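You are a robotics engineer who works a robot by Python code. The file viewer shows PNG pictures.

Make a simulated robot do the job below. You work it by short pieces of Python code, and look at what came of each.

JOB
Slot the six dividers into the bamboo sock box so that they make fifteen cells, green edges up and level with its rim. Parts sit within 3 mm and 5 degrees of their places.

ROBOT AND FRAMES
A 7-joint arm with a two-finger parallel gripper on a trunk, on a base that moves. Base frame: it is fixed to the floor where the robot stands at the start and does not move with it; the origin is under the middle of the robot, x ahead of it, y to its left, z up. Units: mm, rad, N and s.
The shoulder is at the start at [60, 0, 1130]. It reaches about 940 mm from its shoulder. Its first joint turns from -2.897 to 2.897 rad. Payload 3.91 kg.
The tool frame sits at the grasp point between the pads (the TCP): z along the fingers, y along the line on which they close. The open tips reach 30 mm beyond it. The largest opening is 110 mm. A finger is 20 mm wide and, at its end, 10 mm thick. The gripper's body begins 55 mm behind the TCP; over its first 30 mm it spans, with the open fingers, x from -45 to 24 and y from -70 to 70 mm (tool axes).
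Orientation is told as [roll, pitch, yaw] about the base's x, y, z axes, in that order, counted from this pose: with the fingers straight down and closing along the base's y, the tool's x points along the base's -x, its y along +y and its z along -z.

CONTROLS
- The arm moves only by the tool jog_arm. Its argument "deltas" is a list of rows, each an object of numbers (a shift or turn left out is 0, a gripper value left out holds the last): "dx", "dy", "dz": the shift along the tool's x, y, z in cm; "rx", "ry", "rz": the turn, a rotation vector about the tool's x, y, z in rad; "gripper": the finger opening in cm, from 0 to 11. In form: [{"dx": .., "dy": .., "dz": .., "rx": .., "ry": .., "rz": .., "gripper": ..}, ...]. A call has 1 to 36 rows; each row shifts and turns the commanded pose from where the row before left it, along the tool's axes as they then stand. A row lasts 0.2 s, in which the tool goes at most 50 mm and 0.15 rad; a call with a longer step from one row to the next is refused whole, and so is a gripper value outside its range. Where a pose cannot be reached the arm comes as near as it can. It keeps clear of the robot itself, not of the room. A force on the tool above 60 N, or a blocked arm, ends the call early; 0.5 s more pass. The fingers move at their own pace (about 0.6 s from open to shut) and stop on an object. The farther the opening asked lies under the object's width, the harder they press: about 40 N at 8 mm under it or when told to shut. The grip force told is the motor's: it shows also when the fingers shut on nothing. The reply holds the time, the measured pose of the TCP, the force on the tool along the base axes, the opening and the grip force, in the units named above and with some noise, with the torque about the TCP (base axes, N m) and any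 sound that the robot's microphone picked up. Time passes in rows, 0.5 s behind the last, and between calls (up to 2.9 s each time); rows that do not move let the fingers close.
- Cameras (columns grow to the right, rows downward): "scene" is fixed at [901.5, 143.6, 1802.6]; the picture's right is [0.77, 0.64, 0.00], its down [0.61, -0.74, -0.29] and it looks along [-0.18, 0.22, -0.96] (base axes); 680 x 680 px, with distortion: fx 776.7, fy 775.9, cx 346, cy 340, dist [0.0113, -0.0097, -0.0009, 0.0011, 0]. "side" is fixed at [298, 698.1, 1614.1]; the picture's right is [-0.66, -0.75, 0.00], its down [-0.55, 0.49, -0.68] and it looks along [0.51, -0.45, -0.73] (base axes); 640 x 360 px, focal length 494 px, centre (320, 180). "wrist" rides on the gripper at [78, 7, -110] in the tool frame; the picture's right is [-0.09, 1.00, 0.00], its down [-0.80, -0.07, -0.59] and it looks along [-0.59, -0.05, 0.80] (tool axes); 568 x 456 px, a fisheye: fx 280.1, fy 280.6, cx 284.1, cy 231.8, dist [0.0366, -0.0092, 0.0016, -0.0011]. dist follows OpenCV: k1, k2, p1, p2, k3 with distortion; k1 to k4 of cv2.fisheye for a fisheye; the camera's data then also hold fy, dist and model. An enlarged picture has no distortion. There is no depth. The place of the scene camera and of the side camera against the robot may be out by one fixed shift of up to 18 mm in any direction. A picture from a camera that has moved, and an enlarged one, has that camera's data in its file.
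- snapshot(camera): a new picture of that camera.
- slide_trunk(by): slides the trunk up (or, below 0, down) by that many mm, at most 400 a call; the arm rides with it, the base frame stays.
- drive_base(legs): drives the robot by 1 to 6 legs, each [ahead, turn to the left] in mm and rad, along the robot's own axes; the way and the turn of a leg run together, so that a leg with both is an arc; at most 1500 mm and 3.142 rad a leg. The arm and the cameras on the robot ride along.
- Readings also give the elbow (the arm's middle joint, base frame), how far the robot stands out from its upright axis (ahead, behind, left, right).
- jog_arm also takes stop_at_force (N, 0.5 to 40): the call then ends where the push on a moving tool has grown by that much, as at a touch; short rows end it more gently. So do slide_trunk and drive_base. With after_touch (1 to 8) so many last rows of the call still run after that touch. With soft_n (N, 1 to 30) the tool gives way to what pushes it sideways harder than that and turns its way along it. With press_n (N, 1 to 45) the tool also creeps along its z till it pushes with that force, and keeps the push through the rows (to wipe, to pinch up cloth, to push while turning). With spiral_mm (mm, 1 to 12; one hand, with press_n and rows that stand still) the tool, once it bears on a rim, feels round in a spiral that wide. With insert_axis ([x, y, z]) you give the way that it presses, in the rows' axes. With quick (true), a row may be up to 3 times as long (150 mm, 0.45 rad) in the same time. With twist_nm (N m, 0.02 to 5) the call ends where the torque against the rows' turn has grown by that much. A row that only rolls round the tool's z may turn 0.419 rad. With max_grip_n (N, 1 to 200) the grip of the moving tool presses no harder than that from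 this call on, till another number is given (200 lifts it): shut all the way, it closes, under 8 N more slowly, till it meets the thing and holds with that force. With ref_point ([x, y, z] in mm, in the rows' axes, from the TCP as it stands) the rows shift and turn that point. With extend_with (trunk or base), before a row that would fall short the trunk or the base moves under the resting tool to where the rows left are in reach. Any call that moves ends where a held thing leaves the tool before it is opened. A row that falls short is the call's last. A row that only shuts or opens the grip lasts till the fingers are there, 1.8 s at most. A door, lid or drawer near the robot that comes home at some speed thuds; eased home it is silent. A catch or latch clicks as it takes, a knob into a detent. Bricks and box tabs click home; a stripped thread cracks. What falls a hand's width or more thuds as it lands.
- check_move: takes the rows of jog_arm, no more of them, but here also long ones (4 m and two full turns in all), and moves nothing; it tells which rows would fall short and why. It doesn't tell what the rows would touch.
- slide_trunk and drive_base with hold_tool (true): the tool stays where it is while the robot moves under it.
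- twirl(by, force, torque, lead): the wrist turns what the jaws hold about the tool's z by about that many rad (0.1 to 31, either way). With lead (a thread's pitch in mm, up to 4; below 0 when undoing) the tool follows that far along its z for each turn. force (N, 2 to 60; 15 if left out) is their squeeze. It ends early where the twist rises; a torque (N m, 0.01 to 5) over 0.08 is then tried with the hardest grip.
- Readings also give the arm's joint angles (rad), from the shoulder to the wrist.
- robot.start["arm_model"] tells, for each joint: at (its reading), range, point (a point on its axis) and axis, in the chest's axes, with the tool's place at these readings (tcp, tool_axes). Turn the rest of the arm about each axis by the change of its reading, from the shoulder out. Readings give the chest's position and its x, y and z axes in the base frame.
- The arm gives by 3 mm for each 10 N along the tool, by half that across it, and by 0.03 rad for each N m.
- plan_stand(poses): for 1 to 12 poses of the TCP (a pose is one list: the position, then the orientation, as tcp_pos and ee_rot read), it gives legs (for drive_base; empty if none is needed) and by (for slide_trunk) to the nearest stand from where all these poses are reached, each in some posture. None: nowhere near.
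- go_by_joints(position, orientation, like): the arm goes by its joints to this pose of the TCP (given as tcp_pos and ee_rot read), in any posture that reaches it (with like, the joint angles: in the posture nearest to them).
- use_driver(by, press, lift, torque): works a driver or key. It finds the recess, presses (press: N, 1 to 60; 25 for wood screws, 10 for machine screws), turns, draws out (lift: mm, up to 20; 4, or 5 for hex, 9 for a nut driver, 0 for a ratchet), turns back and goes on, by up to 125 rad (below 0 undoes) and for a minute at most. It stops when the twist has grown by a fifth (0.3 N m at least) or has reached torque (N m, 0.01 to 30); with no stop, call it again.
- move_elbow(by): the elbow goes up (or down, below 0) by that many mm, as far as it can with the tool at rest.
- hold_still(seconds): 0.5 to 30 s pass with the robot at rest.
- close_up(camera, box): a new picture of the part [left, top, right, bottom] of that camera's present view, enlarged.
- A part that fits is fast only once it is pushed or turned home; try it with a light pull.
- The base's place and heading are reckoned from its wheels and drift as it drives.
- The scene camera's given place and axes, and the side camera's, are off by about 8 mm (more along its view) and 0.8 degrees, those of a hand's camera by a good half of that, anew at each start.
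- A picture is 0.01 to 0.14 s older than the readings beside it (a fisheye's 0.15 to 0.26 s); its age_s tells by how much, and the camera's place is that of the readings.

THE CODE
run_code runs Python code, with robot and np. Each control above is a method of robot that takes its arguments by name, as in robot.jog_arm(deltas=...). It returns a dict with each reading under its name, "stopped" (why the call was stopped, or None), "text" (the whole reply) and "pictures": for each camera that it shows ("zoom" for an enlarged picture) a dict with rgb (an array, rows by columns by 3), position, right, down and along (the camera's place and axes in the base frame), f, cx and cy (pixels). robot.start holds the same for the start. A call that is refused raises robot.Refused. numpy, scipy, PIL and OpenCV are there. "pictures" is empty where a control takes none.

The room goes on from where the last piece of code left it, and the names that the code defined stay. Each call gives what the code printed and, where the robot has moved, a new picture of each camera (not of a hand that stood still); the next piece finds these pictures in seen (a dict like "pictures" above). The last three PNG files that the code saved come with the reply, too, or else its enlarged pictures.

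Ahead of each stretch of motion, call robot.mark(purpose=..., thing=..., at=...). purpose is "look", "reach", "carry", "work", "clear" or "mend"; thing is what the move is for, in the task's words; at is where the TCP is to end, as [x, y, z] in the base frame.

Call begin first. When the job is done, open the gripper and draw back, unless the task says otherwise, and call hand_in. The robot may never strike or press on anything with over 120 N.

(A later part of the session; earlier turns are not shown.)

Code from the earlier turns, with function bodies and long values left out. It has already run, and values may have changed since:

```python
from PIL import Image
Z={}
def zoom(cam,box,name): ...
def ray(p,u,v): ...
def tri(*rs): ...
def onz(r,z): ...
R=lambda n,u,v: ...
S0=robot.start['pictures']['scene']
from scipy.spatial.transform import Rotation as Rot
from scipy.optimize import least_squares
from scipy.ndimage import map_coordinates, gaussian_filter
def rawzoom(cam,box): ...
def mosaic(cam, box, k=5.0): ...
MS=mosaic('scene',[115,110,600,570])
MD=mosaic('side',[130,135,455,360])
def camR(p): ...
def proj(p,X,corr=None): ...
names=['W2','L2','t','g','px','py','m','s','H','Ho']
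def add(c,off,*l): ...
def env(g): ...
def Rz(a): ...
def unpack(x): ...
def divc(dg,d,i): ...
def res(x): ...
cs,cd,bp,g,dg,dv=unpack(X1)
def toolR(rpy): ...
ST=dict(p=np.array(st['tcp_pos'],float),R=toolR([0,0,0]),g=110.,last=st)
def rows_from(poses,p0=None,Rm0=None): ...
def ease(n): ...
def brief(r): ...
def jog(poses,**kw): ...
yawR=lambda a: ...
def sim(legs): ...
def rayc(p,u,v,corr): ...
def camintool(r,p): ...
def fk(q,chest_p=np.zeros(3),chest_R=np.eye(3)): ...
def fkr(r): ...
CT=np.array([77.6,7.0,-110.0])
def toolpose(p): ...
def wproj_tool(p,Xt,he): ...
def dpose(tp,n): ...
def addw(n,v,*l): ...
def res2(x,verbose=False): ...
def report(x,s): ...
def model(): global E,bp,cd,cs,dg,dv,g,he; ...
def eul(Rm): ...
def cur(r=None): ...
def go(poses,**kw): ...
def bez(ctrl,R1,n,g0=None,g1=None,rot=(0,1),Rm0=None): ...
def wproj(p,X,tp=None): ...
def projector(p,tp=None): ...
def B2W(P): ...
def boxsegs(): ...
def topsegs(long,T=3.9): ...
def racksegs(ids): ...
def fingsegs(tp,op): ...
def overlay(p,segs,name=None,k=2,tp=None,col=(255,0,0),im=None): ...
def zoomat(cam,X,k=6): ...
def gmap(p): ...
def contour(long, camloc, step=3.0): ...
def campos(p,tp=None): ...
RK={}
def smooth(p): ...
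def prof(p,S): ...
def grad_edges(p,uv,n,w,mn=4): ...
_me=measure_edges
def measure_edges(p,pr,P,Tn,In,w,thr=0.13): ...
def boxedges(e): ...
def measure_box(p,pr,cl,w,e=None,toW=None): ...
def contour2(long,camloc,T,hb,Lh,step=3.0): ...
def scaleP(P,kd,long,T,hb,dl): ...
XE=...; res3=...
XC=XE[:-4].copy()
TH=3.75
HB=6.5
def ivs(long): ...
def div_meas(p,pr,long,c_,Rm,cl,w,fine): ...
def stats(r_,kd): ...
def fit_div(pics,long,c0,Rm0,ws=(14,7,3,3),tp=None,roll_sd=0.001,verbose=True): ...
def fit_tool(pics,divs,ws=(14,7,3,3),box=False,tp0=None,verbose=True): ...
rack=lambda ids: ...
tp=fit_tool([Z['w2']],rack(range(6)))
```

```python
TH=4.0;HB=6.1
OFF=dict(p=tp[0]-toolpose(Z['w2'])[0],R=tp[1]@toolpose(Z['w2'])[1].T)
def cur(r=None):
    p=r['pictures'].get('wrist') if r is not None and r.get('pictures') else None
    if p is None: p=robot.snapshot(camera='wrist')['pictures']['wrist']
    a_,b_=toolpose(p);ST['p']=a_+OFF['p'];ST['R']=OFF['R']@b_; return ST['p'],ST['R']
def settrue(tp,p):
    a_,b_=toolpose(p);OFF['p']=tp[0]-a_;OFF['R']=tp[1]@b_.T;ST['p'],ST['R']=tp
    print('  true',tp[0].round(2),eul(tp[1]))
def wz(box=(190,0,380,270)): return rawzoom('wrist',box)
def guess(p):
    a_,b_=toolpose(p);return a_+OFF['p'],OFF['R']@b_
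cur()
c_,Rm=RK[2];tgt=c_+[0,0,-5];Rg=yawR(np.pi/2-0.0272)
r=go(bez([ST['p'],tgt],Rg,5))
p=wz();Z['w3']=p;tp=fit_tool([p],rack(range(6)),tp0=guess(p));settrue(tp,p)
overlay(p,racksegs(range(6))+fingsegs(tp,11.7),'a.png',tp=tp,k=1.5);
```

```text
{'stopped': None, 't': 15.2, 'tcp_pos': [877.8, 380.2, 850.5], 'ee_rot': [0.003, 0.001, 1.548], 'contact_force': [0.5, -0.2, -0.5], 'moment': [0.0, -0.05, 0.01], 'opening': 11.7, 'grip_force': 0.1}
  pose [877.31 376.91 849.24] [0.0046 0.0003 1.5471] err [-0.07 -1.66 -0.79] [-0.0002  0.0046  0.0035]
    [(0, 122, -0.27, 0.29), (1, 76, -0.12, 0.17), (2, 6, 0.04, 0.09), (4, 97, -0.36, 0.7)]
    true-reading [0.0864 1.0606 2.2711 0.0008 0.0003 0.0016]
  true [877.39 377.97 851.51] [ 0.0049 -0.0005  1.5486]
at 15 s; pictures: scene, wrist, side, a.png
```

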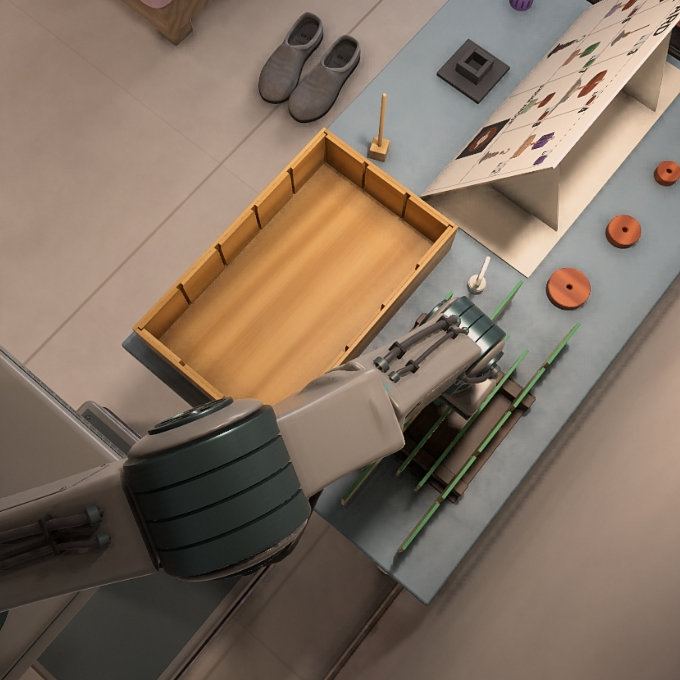

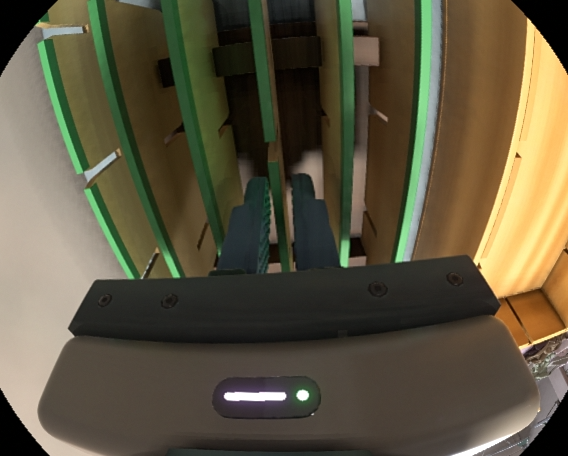

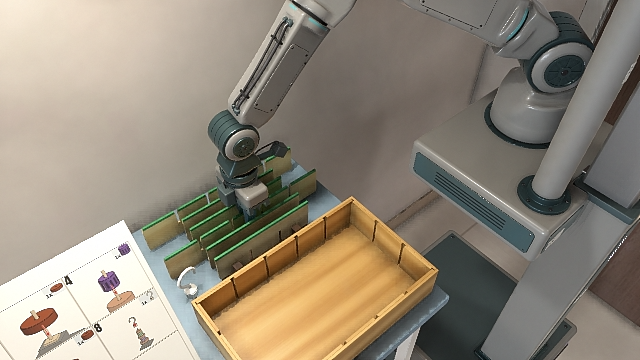

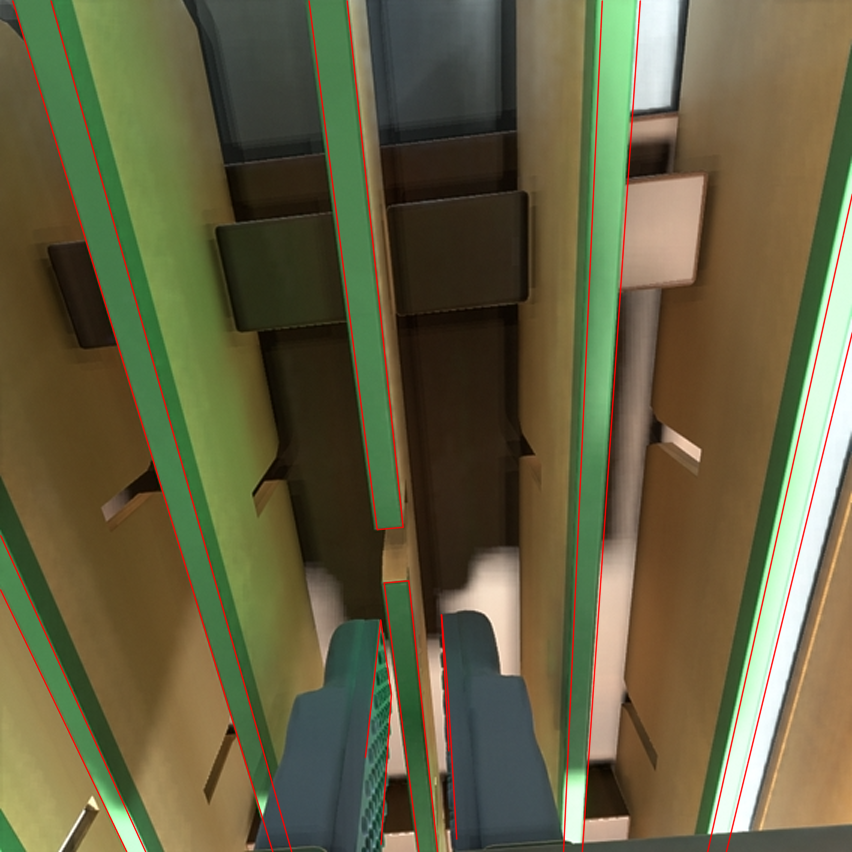

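```python
r=robot.hold_still(seconds=0.5);brief(r)
p=wz();print(toolpose(p)[0],eul(toolpose(p)[1]),p['age_s']);tp=fit_tool([p],rack(range(6)),tp0=guess(p));settrue(tp,p)
print(fkr(r)[0],eul(fkr(r)[1]),r['joint angles'])
```

```text
{'stopped': None, 't': 15.7, 'tcp_pos': [877.6, 380.4, 850.8], 'ee_rot': [0.003, 0.001, 1.548], 'contact_force': [-0.9, 0.0, -0.1], 'moment': [0.02, 0.01, 0.01], 'opening': 11.7, 'grip_force': 0.0}
[877.617  379.3196 851.0794] [0.0051 0.0011 1.5491] 0.205
    [(0, 123, -0.28, 0.28), (1, 77, -0.09, 0.2), (2, 6, -0.04, 0.12), (4, 92, -0.37, 0.65)]
    true-reading [ 0.4802 -0.3818 -1.3297  0.0004  0.0004  0.0001]
  true [877.6  377.75 850.52] [ 0.0051 -0.0014  1.5487]
[876.9509 379.5472 851.4181] [0.0026 0.0025 1.5475] [-0.864, 1.028, 0.387, 1.487, -0.504, 0.73, -0.106]
at 16 s; pictures: scene, wrist, side, 081_zoom.png
```

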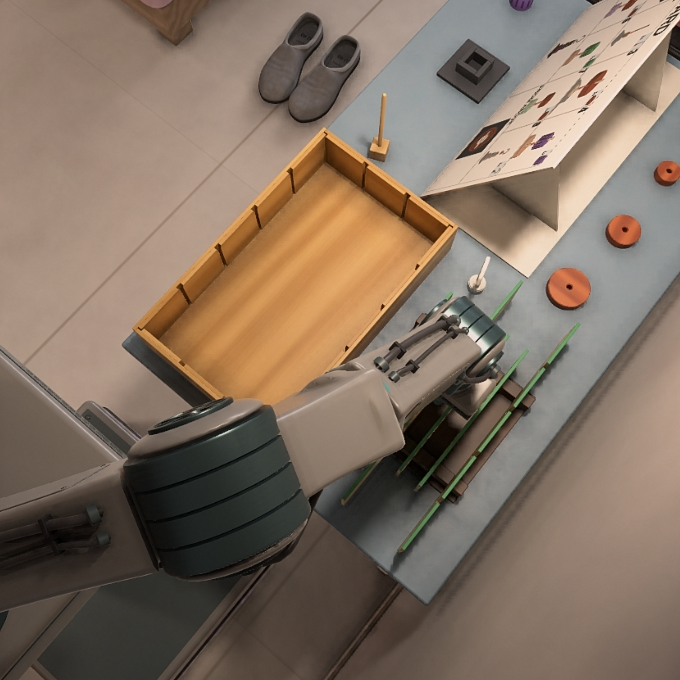

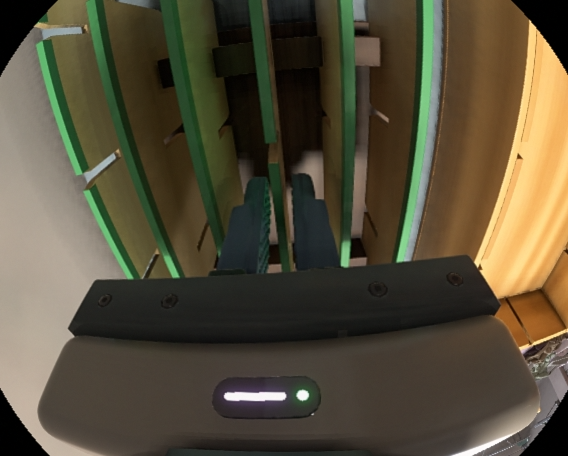

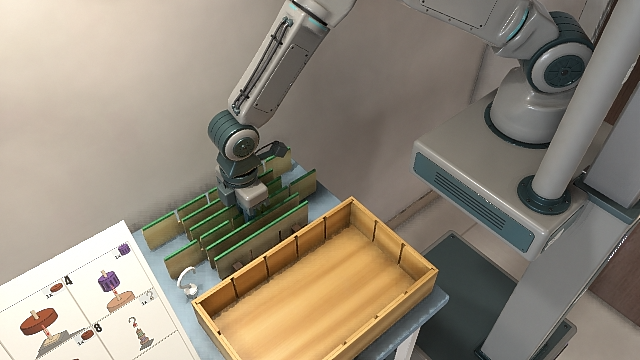

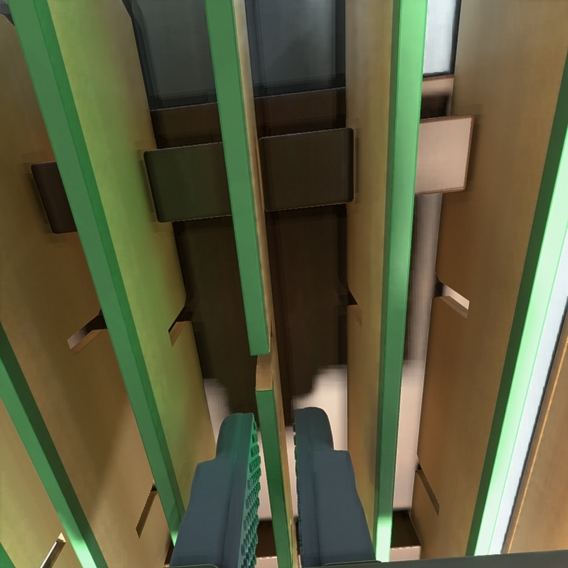

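```python
def settle():
    r=robot.hold_still(seconds=0.5); cur(); ST['last']=r; return r
robot.mark(purpose='carry',thing='first long divider',at=[616,386,852])
r=robot.jog_arm(deltas=[dict(gripper=0)]);brief(r)
cur();p0=ST['p'].copy()
r=go(bez([p0,p0+[0,0,88]],yawR(np.pi/2-0.0272)@Rot.from_rotvec([0,0,0]).as_matrix(),9))
r=settle();brief(r)
```

```text
{'stopped': None, 't': 16.3, 'tcp_pos': [877.8, 380.6, 850.8], 'ee_rot': [0.003, 0.001, 1.548], 'contact_force': [-0.5, 0.4, 0.1], 'moment': [-0.02, -0.03, -0.04], 'opening': 3.6, 'grip_force': 40.3}
{'stopped': None, 't': 18.6, 'tcp_pos': [878.8, 381.6, 941.1], 'ee_rot': [0.003, 0.001, 1.548], 'contact_force': [0.3, -0.3, -0.6], 'moment': [0.0, -0.04, 0.03], 'opening': 3.6, 'grip_force': 40.0}
  pose [877.7  378.82 938.31] [ 0.003  -0.001   1.5504] err [-0.17  0.86 -0.22] [0.0011 0.003  0.0068]
{'stopped': None, 't': 19.1, 'tcp_pos': [878.7, 381.7, 941.1], 'ee_rot': [0.003, 0.001, 1.548], 'contact_force': [-0.3, -0.1, -0.7], 'moment': [0.01, -0.07, 0.0], 'opening': 3.6, 'grip_force': 39.8}
at 19 s; pictures: scene, wrist, side
```

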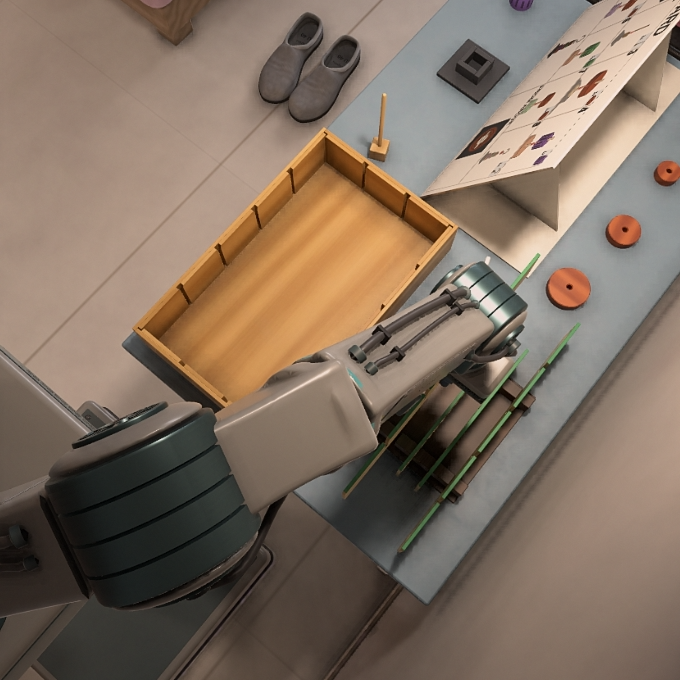

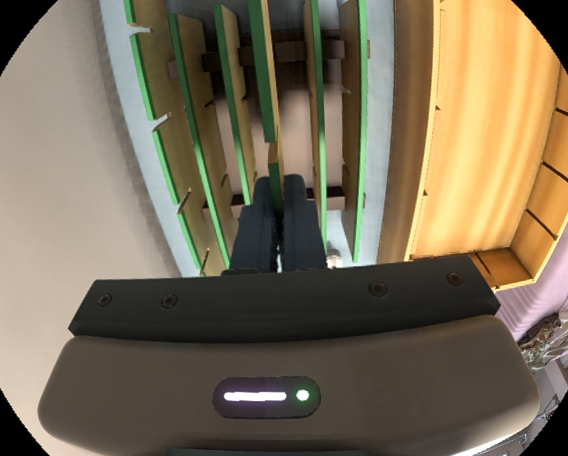

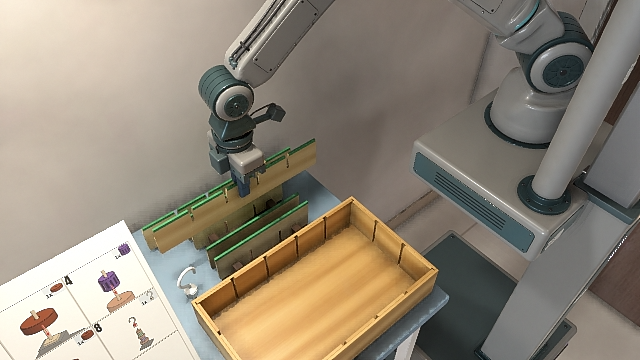

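```python
RD=np.array([[0,-1,0],[-1,0,0],[0,0,-1.]])  # divider axes in the tool frame
def endpics(long,c_,Rm,cams=('scene','side'),k=5):
    h=150 if long else 85;out=[]
    for cam in cams:
        for sg in(-1,1): out.append(zoomat(cam,c_+Rm@[0,sg*h,-22],k))
    return out
def divsegs(long,c_,Rm,H=68.6):
    S=topsegs(long,TH);h=182 if long else 110.1
    for sx in(-1,1):
        x=sx*TH/2;S.append(np.array([[x,-h+2,-H],[x,h-2,-H]]))
        for sg in(-1,1): S+=[np.array([[x,sg*h,-6],[x,sg*h,-H+6]]),np.array([[x,sg*h,-H+6],[x,sg*(h-2),-H]])]
    return [s_@Rm.T+c_ for s_ in S]
def sheet(pics,segs,name,k=1):
    ims=[overlay(p,segs,k=k) for p in pics];Wm=max(i.shape[1] for i in ims)
    ims=[np.pad(i,((0,0),(0,Wm-i.shape[1]),(0,0))) for i in ims]
    if len(ims)%2: ims.append(np.zeros_like(ims[-1]))
    rows=[]
    for a_,b_ in zip(ims[::2],ims[1::2]):
        Hm=max(a_.shape[0],b_.shape[0]);rows.append(np.hstack([np.pad(i,((0,Hm-i.shape[0]),(0,0),(0,0))) for i in(a_,b_)]))
    Image.fromarray(np.vstack(rows)).save(name)
p=wz((130,0,440,270));tp=fit_tool([p],rack([0,1,3,4,5]),tp0=guess(p));settrue(tp,p)
c0=tp[0]+tp[1]@[-0.7,0,-4.5];Rm0=tp[1]@RD;print(c0,Rot.from_matrix(Rm0).as_euler('xyz'))
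pics=endpics(True,c0,Rm0);c_,Rm=fit_div(pics,True,c0,Rm0,ws=(8,5,3,3));print(c_,Rot.from_matrix(Rm).as_euler('xyz'))
print('in tool',tp[1].T@(c_-tp[0]),Rot.from_matrix(RD.T@tp[1].T@Rm).as_rotvec())
p2=wz();c2,R2=fit_div([p2],True,c_,Rm,tp=tp);print('wrist only',c2,Rot.from_matrix(R2).as_euler('xyz'))
sheet(pics,divsegs(True,c_,Rm),'a.png')
```

```text
[(0, 316, -0.17, 0.35), (2, 38, 0.05, 0.76), (4, 275, -0.25, 0.55)]
    true-reading [-0.2844 -0.4277  0.6051 -0.0008  0.0001 -0.0026]
  true [877.32 378.4  938.92] [ 0.0029 -0.0003  1.5479]
[877.3535 379.0985 943.4217] [ 0.0003  0.0029 -0.0229]
    [(0, 36, -0.45, 0.53), (2, 9, -0.03, 0.24), (4, 36, -1.12, 0.06)]
    [(0, 18, -0.01, 0.29), (2, 3, -1.02, 0.03), (4, 16, -0.08, 0.06)]
    [(0, 37, -0.01, 0.04), (1, 40, -0.1, 0.05), (2, 9, -0.26, 0.29), (4, 19, 0.08, 0.06)]
    [(0, 37, -0.16, 0.12), (1, 41, -0.0, 0.06), (2, 8, -0.31, 0.84), (4, 37, -0.34, 0.05)]
    sd [0.0177 0.0277 0.0307 0.0002 0.0002 0.0001]
[877.5528 379.0277 943.0969] [-0.0003  0.0029 -0.0255]
in tool [-0.6337 -0.2018 -4.1758] [-0.0006  0.     -0.0027]
    [(0, 29, -0.13, 0.67), (2, 6, -0.36, 0.11), (4, 21, -0.33, 0.22)]
    sd [0.0961 0.2474 0.8748 0.0158 0.0002 0.0016]
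wrist only [877.1172 377.2534 945.0218] [-0.0838  0.0026 -0.0342]
at 19 s; pictures: a.png
```

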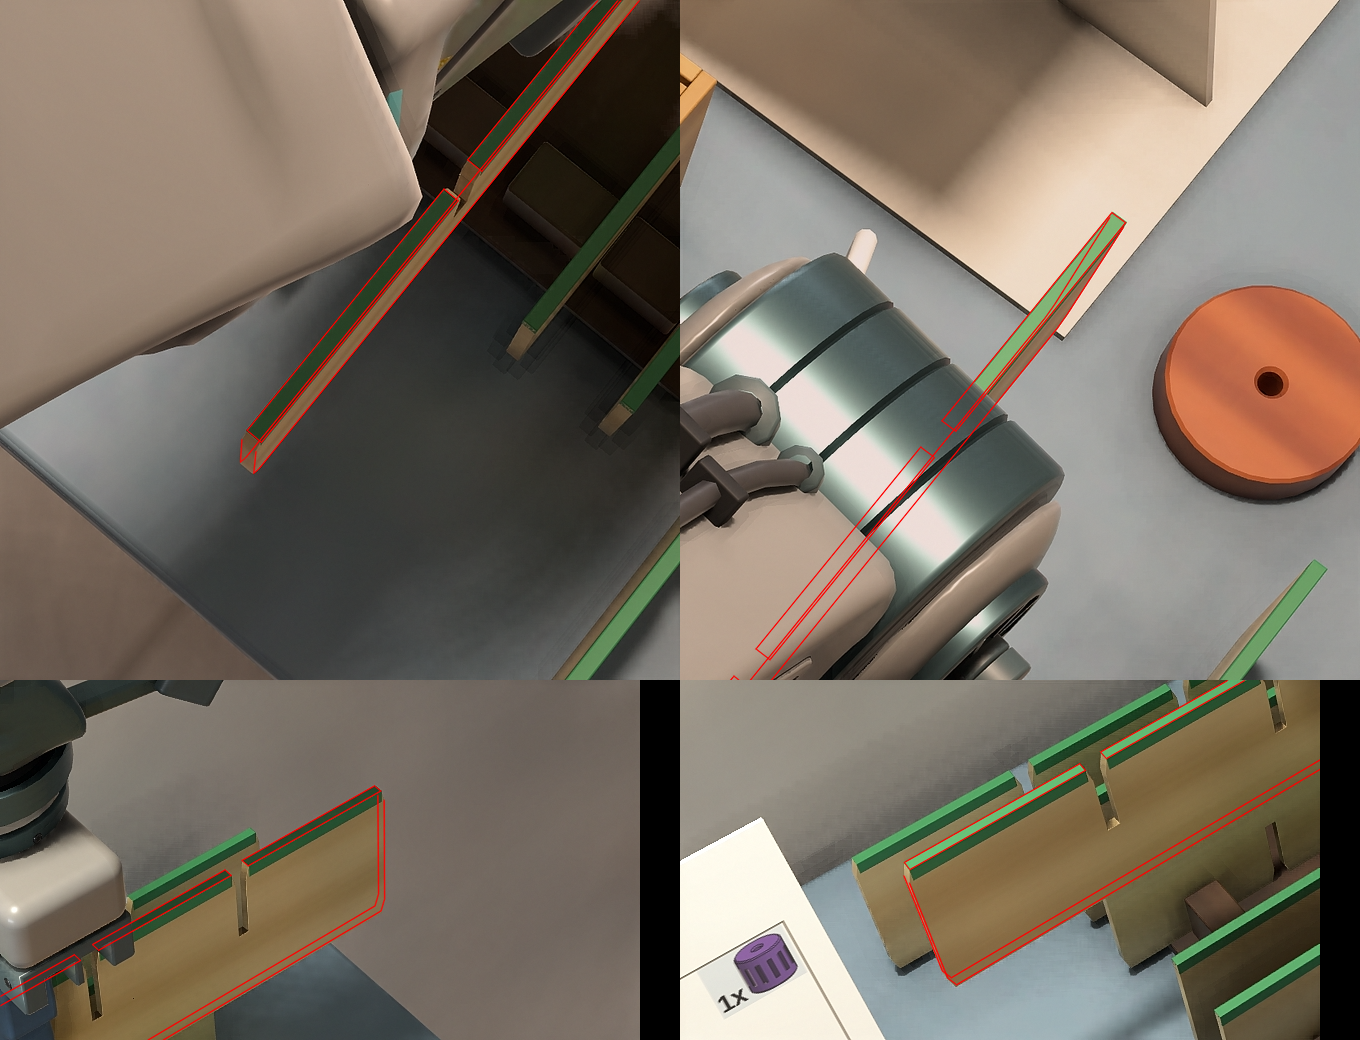

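```python
HD=68.6
HOLD=dict(c=tp[1].T@(c_-tp[0]),R=tp[1].T@Rm,long=True)
def tool_for(c_,Rm):
    Rt=Rm@HOLD['R'].T;return c_-Rt@HOLD['c'],Rt
def held(): return ST['p']+ST['R']@HOLD['c'],ST['R']@HOLD['R']
def place(long,k,dz,flip=0):
    if long: return B2W([k*36,0,dz])[0],Rz(bp[3])
    return B2W([0,k*72.03,dz])[0],Rz(bp[3]+flip*np.pi/2)
def meas_held(goal,name='a.png',extra=[],ws=(14,7,3,3)):
    c0,Rm0=held();lg=HOLD['long'];pics=endpics(lg,c0,Rm0)
    c_,Rm=fit_div(pics+extra,lg,c0,Rm0,ws=ws)
    Rt=Rm@HOLD['R'].T;tp=(c_-Rt@HOLD['c'],Rt)
    settrue(tp,robot.snapshot(camera='wrist')['pictures']['wrist'])
    h=182 if lg else 110;gc,gR=goal
    print('  vs goal: top mid',(gR.T@(c_-gc)).round(2),'rot',Rot.from_matrix(gR.T@Rm).as_rotvec(),'bottom ends',[(gR.T@(c_+Rm@[0,sg*h,-HD]-gc)-[0,sg*h,0]).round(2) for sg in(-1,1)])
    sheet(pics,divsegs(lg,c_,Rm)+boxsegs(),name);return pics
goal=place(True,-1,0)
tq,tR=tool_for(*place(True,-1,HD+5));p0=ST['p']
path=bez([p0,p0+[-40,0,18],tq+[15,0,45],tq],tR,14)
print(min(q[0][2] for q in path[:-3]),robot.check_move(deltas=rows_from(path))['text'])
r=go(path);r=settle();brief(r)
pics=meas_held(goal)
```

```text
940.2044680107708 every row is in reach
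{'stopped': None, 't': 22.1, 'tcp_pos': [616.7, 388.2, 925.0], 'ee_rot': [0.002, 0.004, 1.538], 'contact_force': [0.7, 0.0, -0.8], 'moment': [0.01, 0.0, 0.0], 'opening': 3.6, 'grip_force': 40.1}
  pose [616.37 385.71 925.82] [0.0026 0.0023 1.5362] err [0.25 0.62 0.37] [-0.0028  0.0026 -0.0099]
{'stopped': None, 't': 22.6, 'tcp_pos': [616.7, 388.4, 924.8], 'ee_rot': [0.002, 0.002, 1.54], 'contact_force': [-0.2, 0.1, -0.6], 'moment': [0.01, -0.01, 0.02], 'opening': 3.6, 'grip_force': 40.0}
    [(0, 39, -0.3, 0.1), (1, 40, -0.27, 0.03), (2, 7, -0.05, 0.36), (4, 35, -0.25, 0.11)]
    [(0, 37, -0.59, 0.33), (1, 36, -0.29, 0.03), (2, 9, -0.27, 0.79), (4, 37, -0.3, 0.04)]
    [(0, 32, -0.15, 0.06), (1, 31, -0.11, 0.03), (2, 9, -0.26, 0.37), (4, 32, -0.34, 0.04)]
    [(0, 42, -0.27, 0.05), (1, 42, -0.23, 0.03), (2, 13, -0.12, 0.39), (4, 42, -0.33, 0.03)]
    sd [0.01   0.0255 0.0241 0.0002 0.0002 0.0001]
  true [615.79 386.67 924.15] [0.0025 0.0002 1.5384]
  vs goal: top mid [-0.35  1.58 72.29] rot [-0.0008  0.0025 -0.0076] bottom ends [array([-1.91,  1.53,  3.85]), array([0.86, 1.51, 3.54])]
at 23 s; pictures: scene, wrist, side, a.png
```

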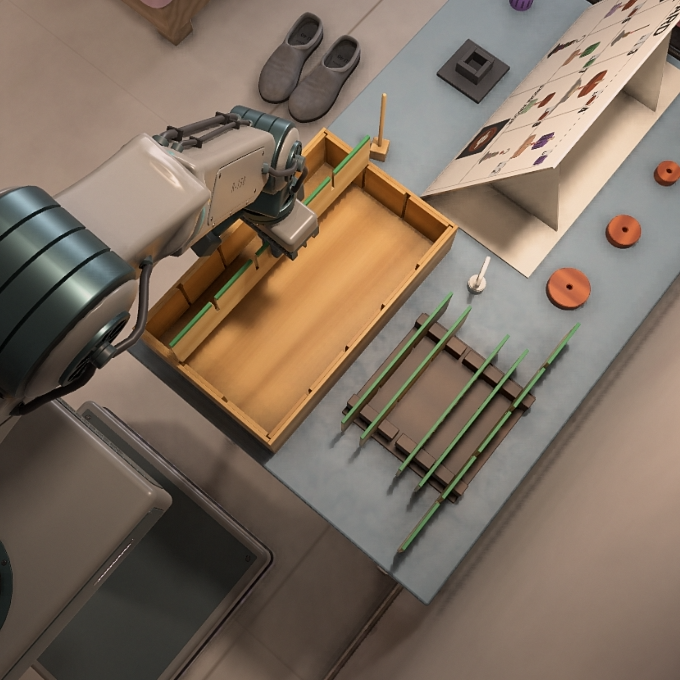

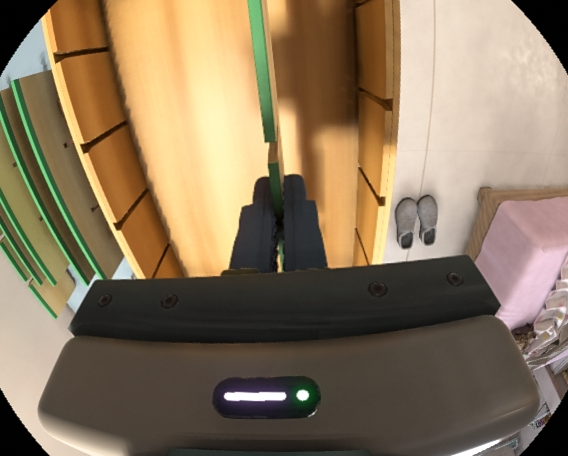

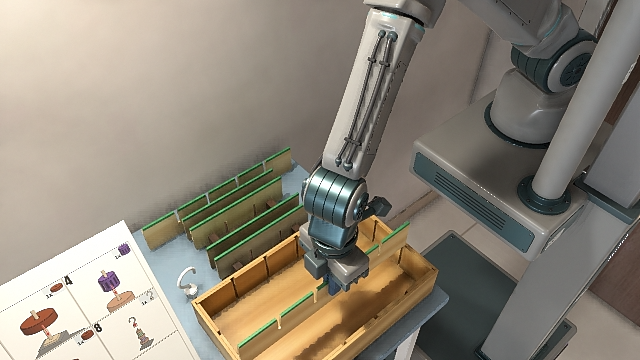

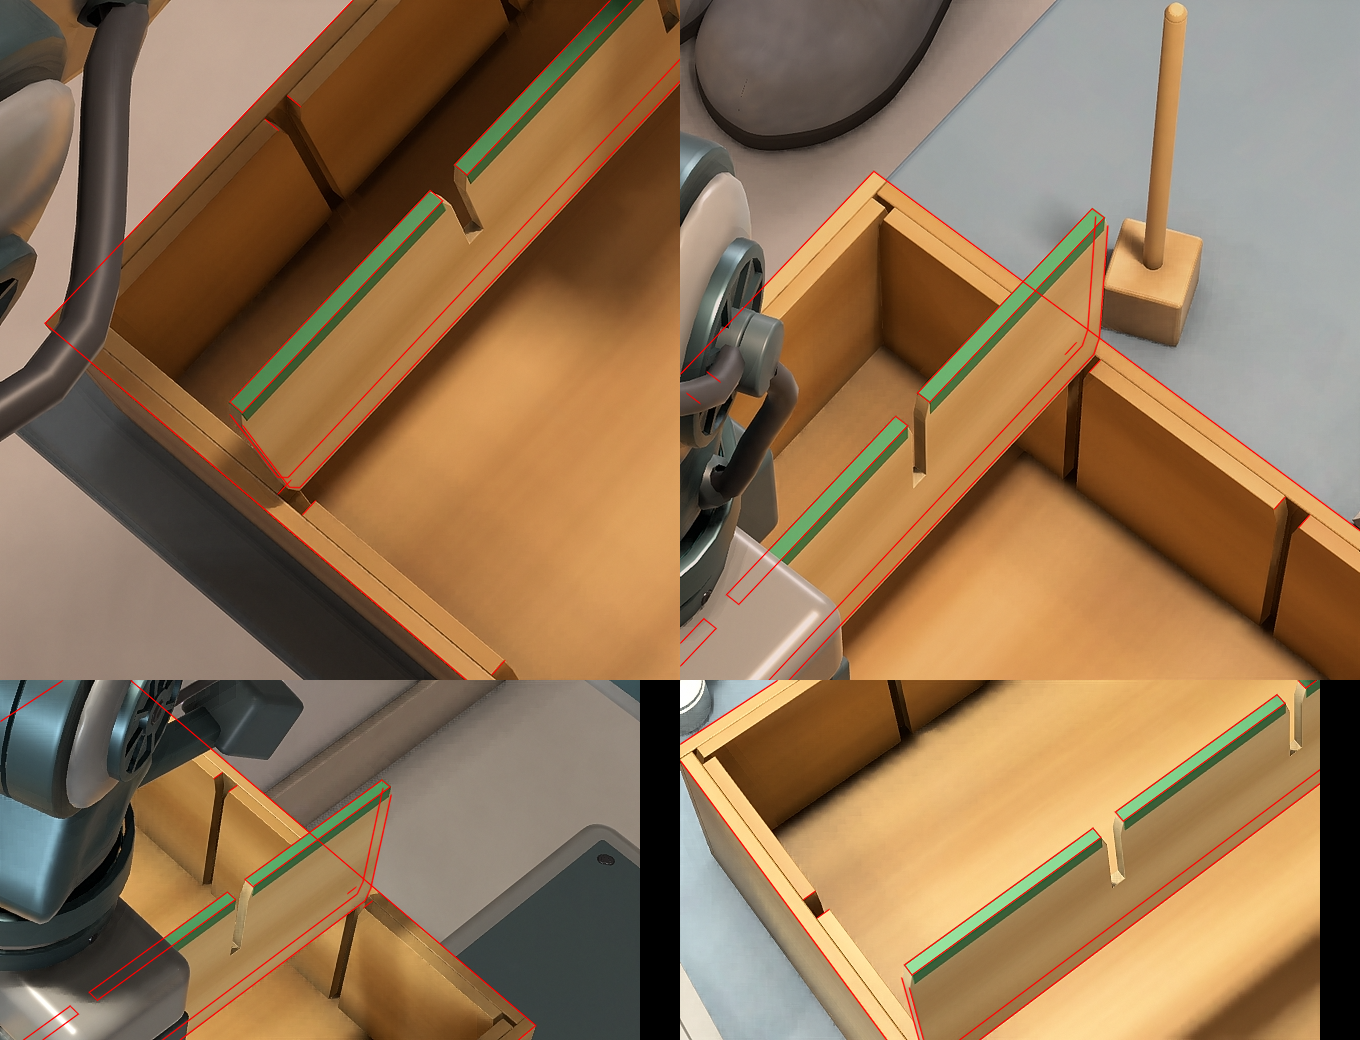

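```python
tq,tR=tool_for(*place(True,-1,HD+1.8))
r=go(bez([ST['p'],tq],tR,2));r=settle();brief(r)
pics=meas_held(goal,ws=(7,3,3))
```

```text
{'stopped': None, 't': 23.2, 'tcp_pos': [616.2, 386.8, 923.6], 'ee_rot': [-0.004, -0.003, 1.545], 'contact_force': [0.0, 0.4, -0.6], 'moment': [0.0, -0.01, 0.01], 'opening': 3.6, 'grip_force': 39.7}
  pose [614.61 385.23 922.08] [-0.0052 -0.006   1.5494] err [-1.51  0.14 -0.17] [ 0.0052 -0.0053  0.0033]
{'stopped': None, 't': 23.7, 'tcp_pos': [616.4, 386.9, 923.4], 'ee_rot': [-0.005, -0.004, 1.55], 'contact_force': [0.5, 0.7, -1.1], 'moment': [-0.03, -0.02, 0.0], 'opening': 3.6, 'grip_force': 40.0}
    [(0, 39, -0.32, 0.1), (1, 40, -0.23, 0.03), (2, 7, -0.08, 0.37), (4, 38, -0.27, 0.12)]
    [(0, 37, -0.58, 0.25), (1, 36, -0.3, 0.03), (2, 9, -0.38, 0.92), (4, 37, -0.37, 0.04)]
    [(0, 31, -0.15, 0.07), (1, 30, -0.11, 0.03), (2, 9, -0.12, 0.3), (4, 31, -0.34, 0.03)]
    [(0, 42, -0.26, 0.04), (1, 43, -0.23, 0.03), (2, 14, -0.08, 0.39), (4, 42, -0.3, 0.04)]
    sd [0.0101 0.0256 0.0244 0.0002 0.0002 0.0001]
  true [615.37 385.57 922.38] [-0.0051 -0.0051  1.5472]
  vs goal: top mid [-0.78  0.44 70.52] rot [ 0.0045 -0.0051  0.0011] bottom ends [array([-0.22,  0.75,  1.11]), array([-0.63,  0.75,  2.74])]
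at 24 s; pictures: scene, wrist, side, a.png
```

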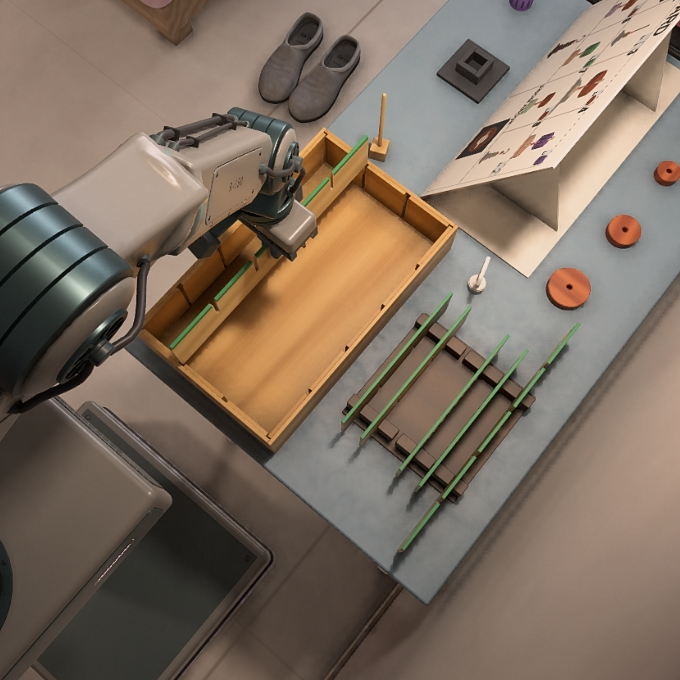

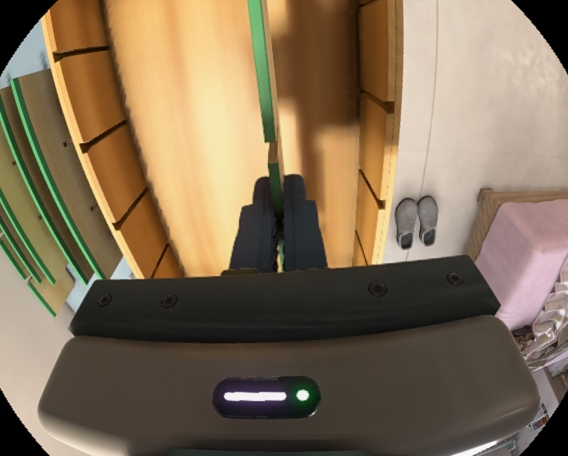

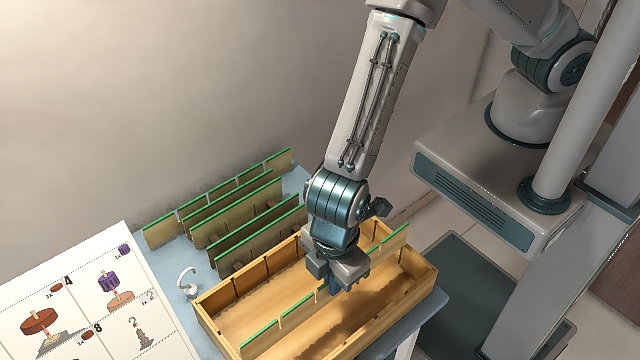

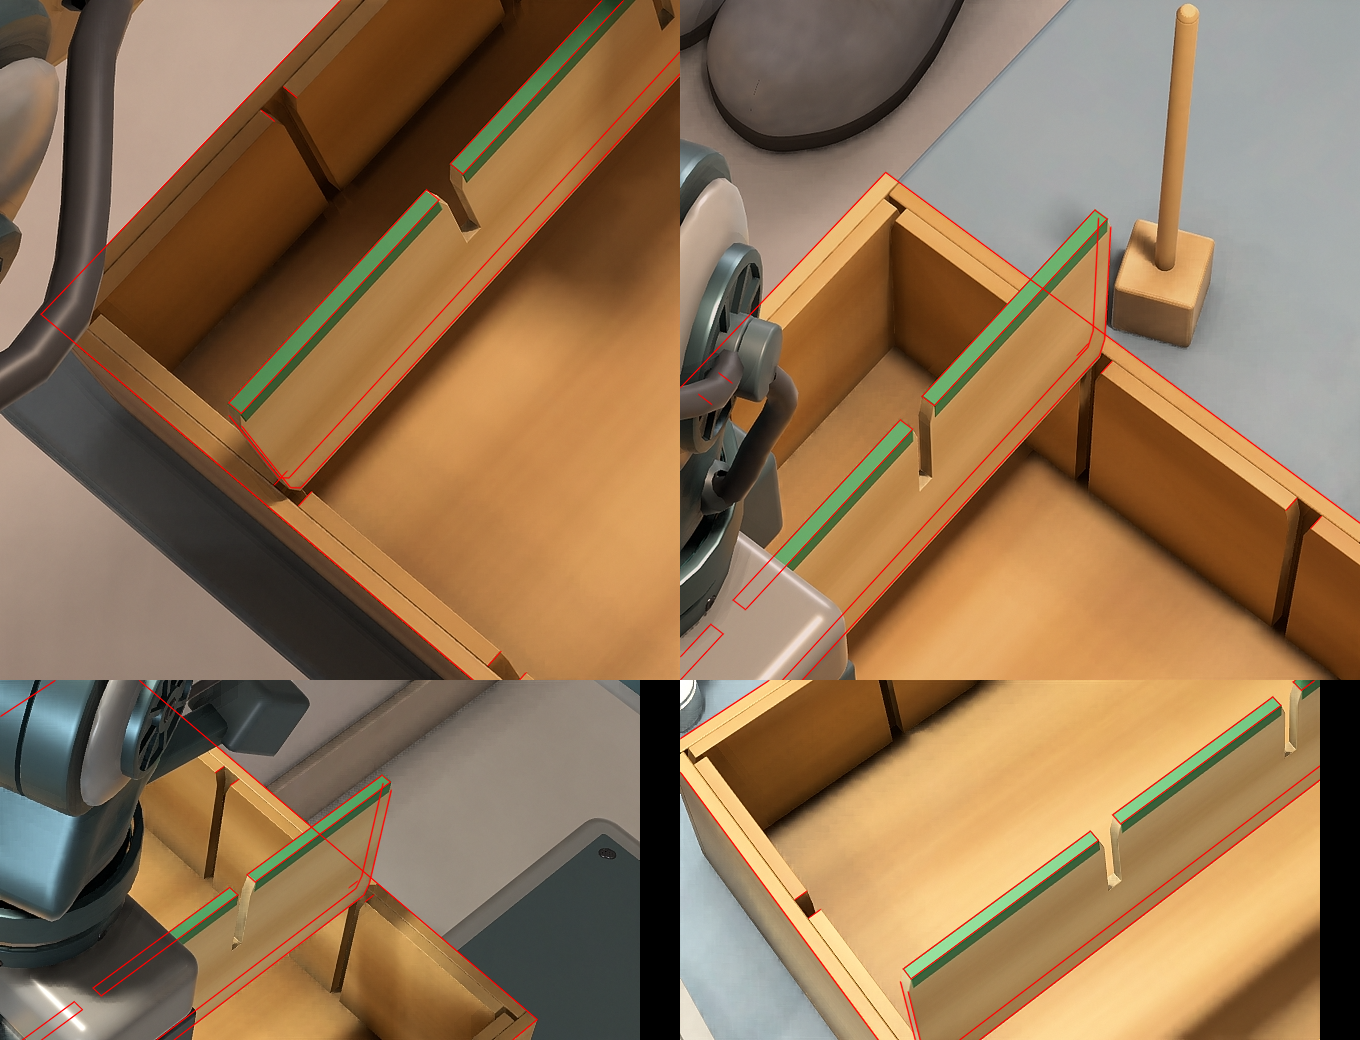

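```python
def descend_path(goal,dz_end,rotgain=0.5,step=5.0):
    c_,Rm=held();gc,gR=goal;h0=(c_-gc)[2]
    Rm1=Rot.from_rotvec(rotgain*Rot.from_matrix(gR@Rm.T).as_rotvec()).as_matrix()@Rm
    n=int(np.ceil((h0-1-dz_end)/step));hs=np.r_[h0-1,np.linspace(h0-1,dz_end,n+1)[1:]]
    return [tool_for(gc+[0,0,h],Rm1)+(None,) for h in hs]
r=go(descend_path(goal,-1.5),stop_at_force=8);r=settle();brief(r)
pics=meas_held(goal,ws=(10,5,3,3))
```

```text
{'stopped': None, 't': 27.2, 'tcp_pos': [616.8, 385.3, 853.9], 'ee_rot': [-0.006, 0.001, 1.55], 'contact_force': [-1.0, 0.8, 5.0], 'moment': [-0.03, 0.13, -0.04], 'opening': 3.6, 'grip_force': 40.2}
  pose [617.03 384.72 852.64] [-0.0036 -0.0023  1.543 ] err [ 0.9  -0.38  2.29] [-0.0006 -0.001  -0.0037]
{'stopped': None, 't': 27.7, 'tcp_pos': [616.8, 385.3, 853.9], 'ee_rot': [-0.006, 0.001, 1.55], 'contact_force': [-1.7, -1.0, 5.6], 'moment': [0.01, 0.1, 0.01], 'opening': 3.6, 'grip_force': 40.2}
    [(0, 42, -0.25, 0.17), (1, 37, -0.22, 0.03), (2, 8, 0.03, 0.63), (4, 37, -0.14, 0.12)]
    [(0, 38, -0.49, 0.15), (1, 37, -0.28, 0.03), (2, 9, 0.01, 0.73), (4, 38, -0.29, 0.07)]
    [(0, 33, -0.14, 0.08), (2, 9, -0.09, 0.13), (4, 33, -0.31, 0.03)]
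    [(0, 42, -0.27, 0.08), (1, 38, -0.27, 0.04), (2, 12, -0.25, 0.18), (4, 39, -0.28, 0.04)]
    sd [0.0112 0.0282 0.0292 0.0003 0.0002 0.0001]
  true [616.21 384.58 852.17] [-0.0035 -0.0007  1.546 ]
  vs goal: top mid [ 0.09 -0.51  0.31] rot [ 0.0001 -0.0035 -0.    ] bottom ends [array([  0.32,  -0.5 , -68.3 ]), array([  0.34,  -0.5 , -68.28])]
at 28 s; pictures: scene, wrist, side, a.png
```

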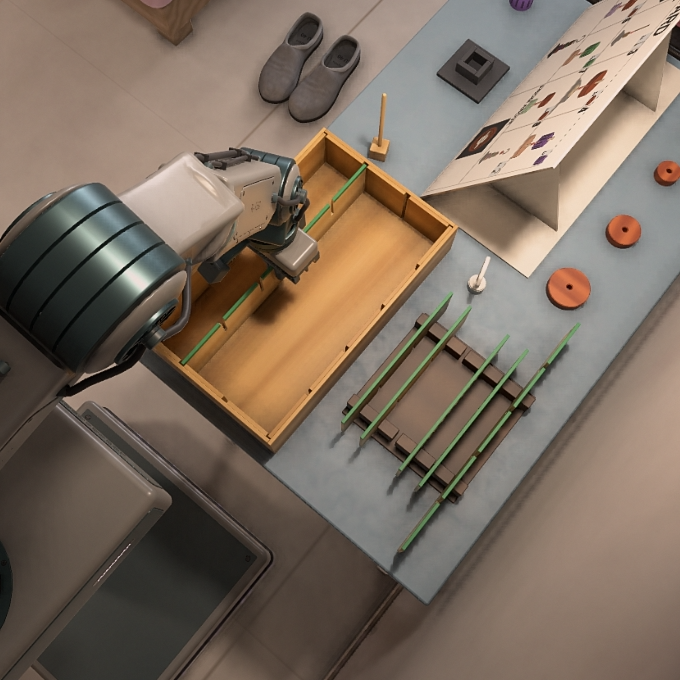

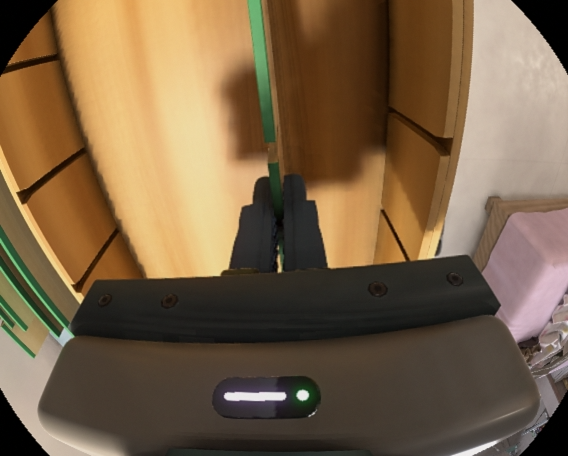

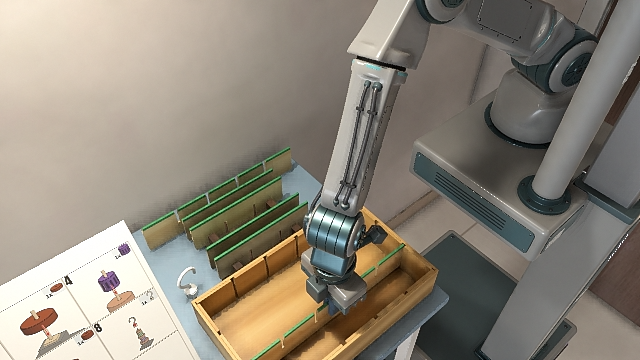

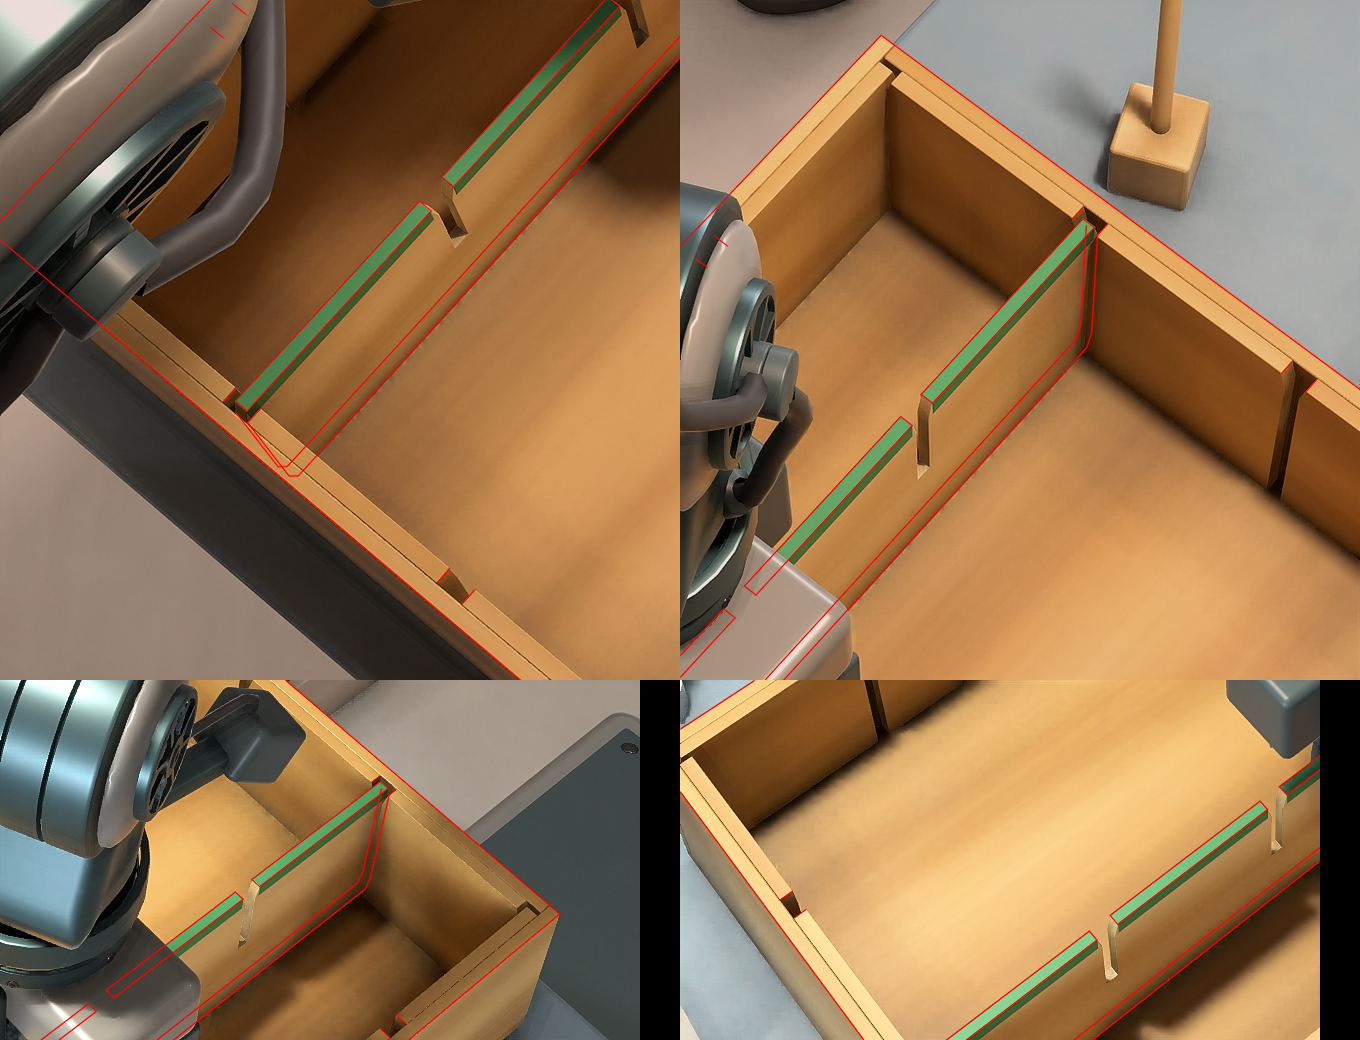

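```python
PL={0:(True,)+held()}
for uv in [(1585,281),(1450,375),(1320,471)]: print('skirt foot',onz(rayc(MD,*uv,cd),0))
for uv in [(1595,215),(1275,443)]:
    for z in (70,80,90): print('skirt top',z,onz(rayc(MD,*uv,cd),z))
print('table back',onz(rayc(S0,427,603,cs),778),onz(rayc(S0,680,275,cs),778))
p=rawzoom('scene',[300,560,440,680]);Z['wall']=p;Image.fromarray(p['rgb']).save('a.png')
p=rawzoom('wrist',[0,200,568,456]);Z['body']=p
tpw=(ST['p'],ST['R'])
p=zoomat('side',ST['p']+[0,0,100],3);Z['hand']=p
S=[]
for z,xr,yr in[(-55,(-45,24),70),(-85,(-45,24),70)]:
    P=np.array([[xr[0],-yr,z],[xr[0],yr,z],[xr[1],yr,z],[xr[1],-yr,z]])@ST['R'].T+ST['p'];S+=[P[[k,(k+1)%4]] for k in range(4)]
overlay(p,S,'b.png');
```

```text
skirt foot [1013.4029 -696.0328   -0.    ]
skirt foot [1022.0727 -524.6848    0.    ]
skirt foot [1026.0517 -366.1482    0.    ]
skirt top 70 [1025.3465 -703.4143   70.    ]
skirt top 80 [1020.7319 -694.4276   80.    ]
skirt top 90 [1016.1173 -685.4408   90.    ]
skirt top 70 [1037.6594 -314.396    70.    ]
skirt top 80 [1032.9654 -307.9181   80.    ]
skirt top 90 [1028.2714 -301.4401   90.    ]
table back [1028.4399  167.511   778.    ] [1048.4029  737.3401  778.    ]
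at 28 s; pictures: a.png, b.png
```

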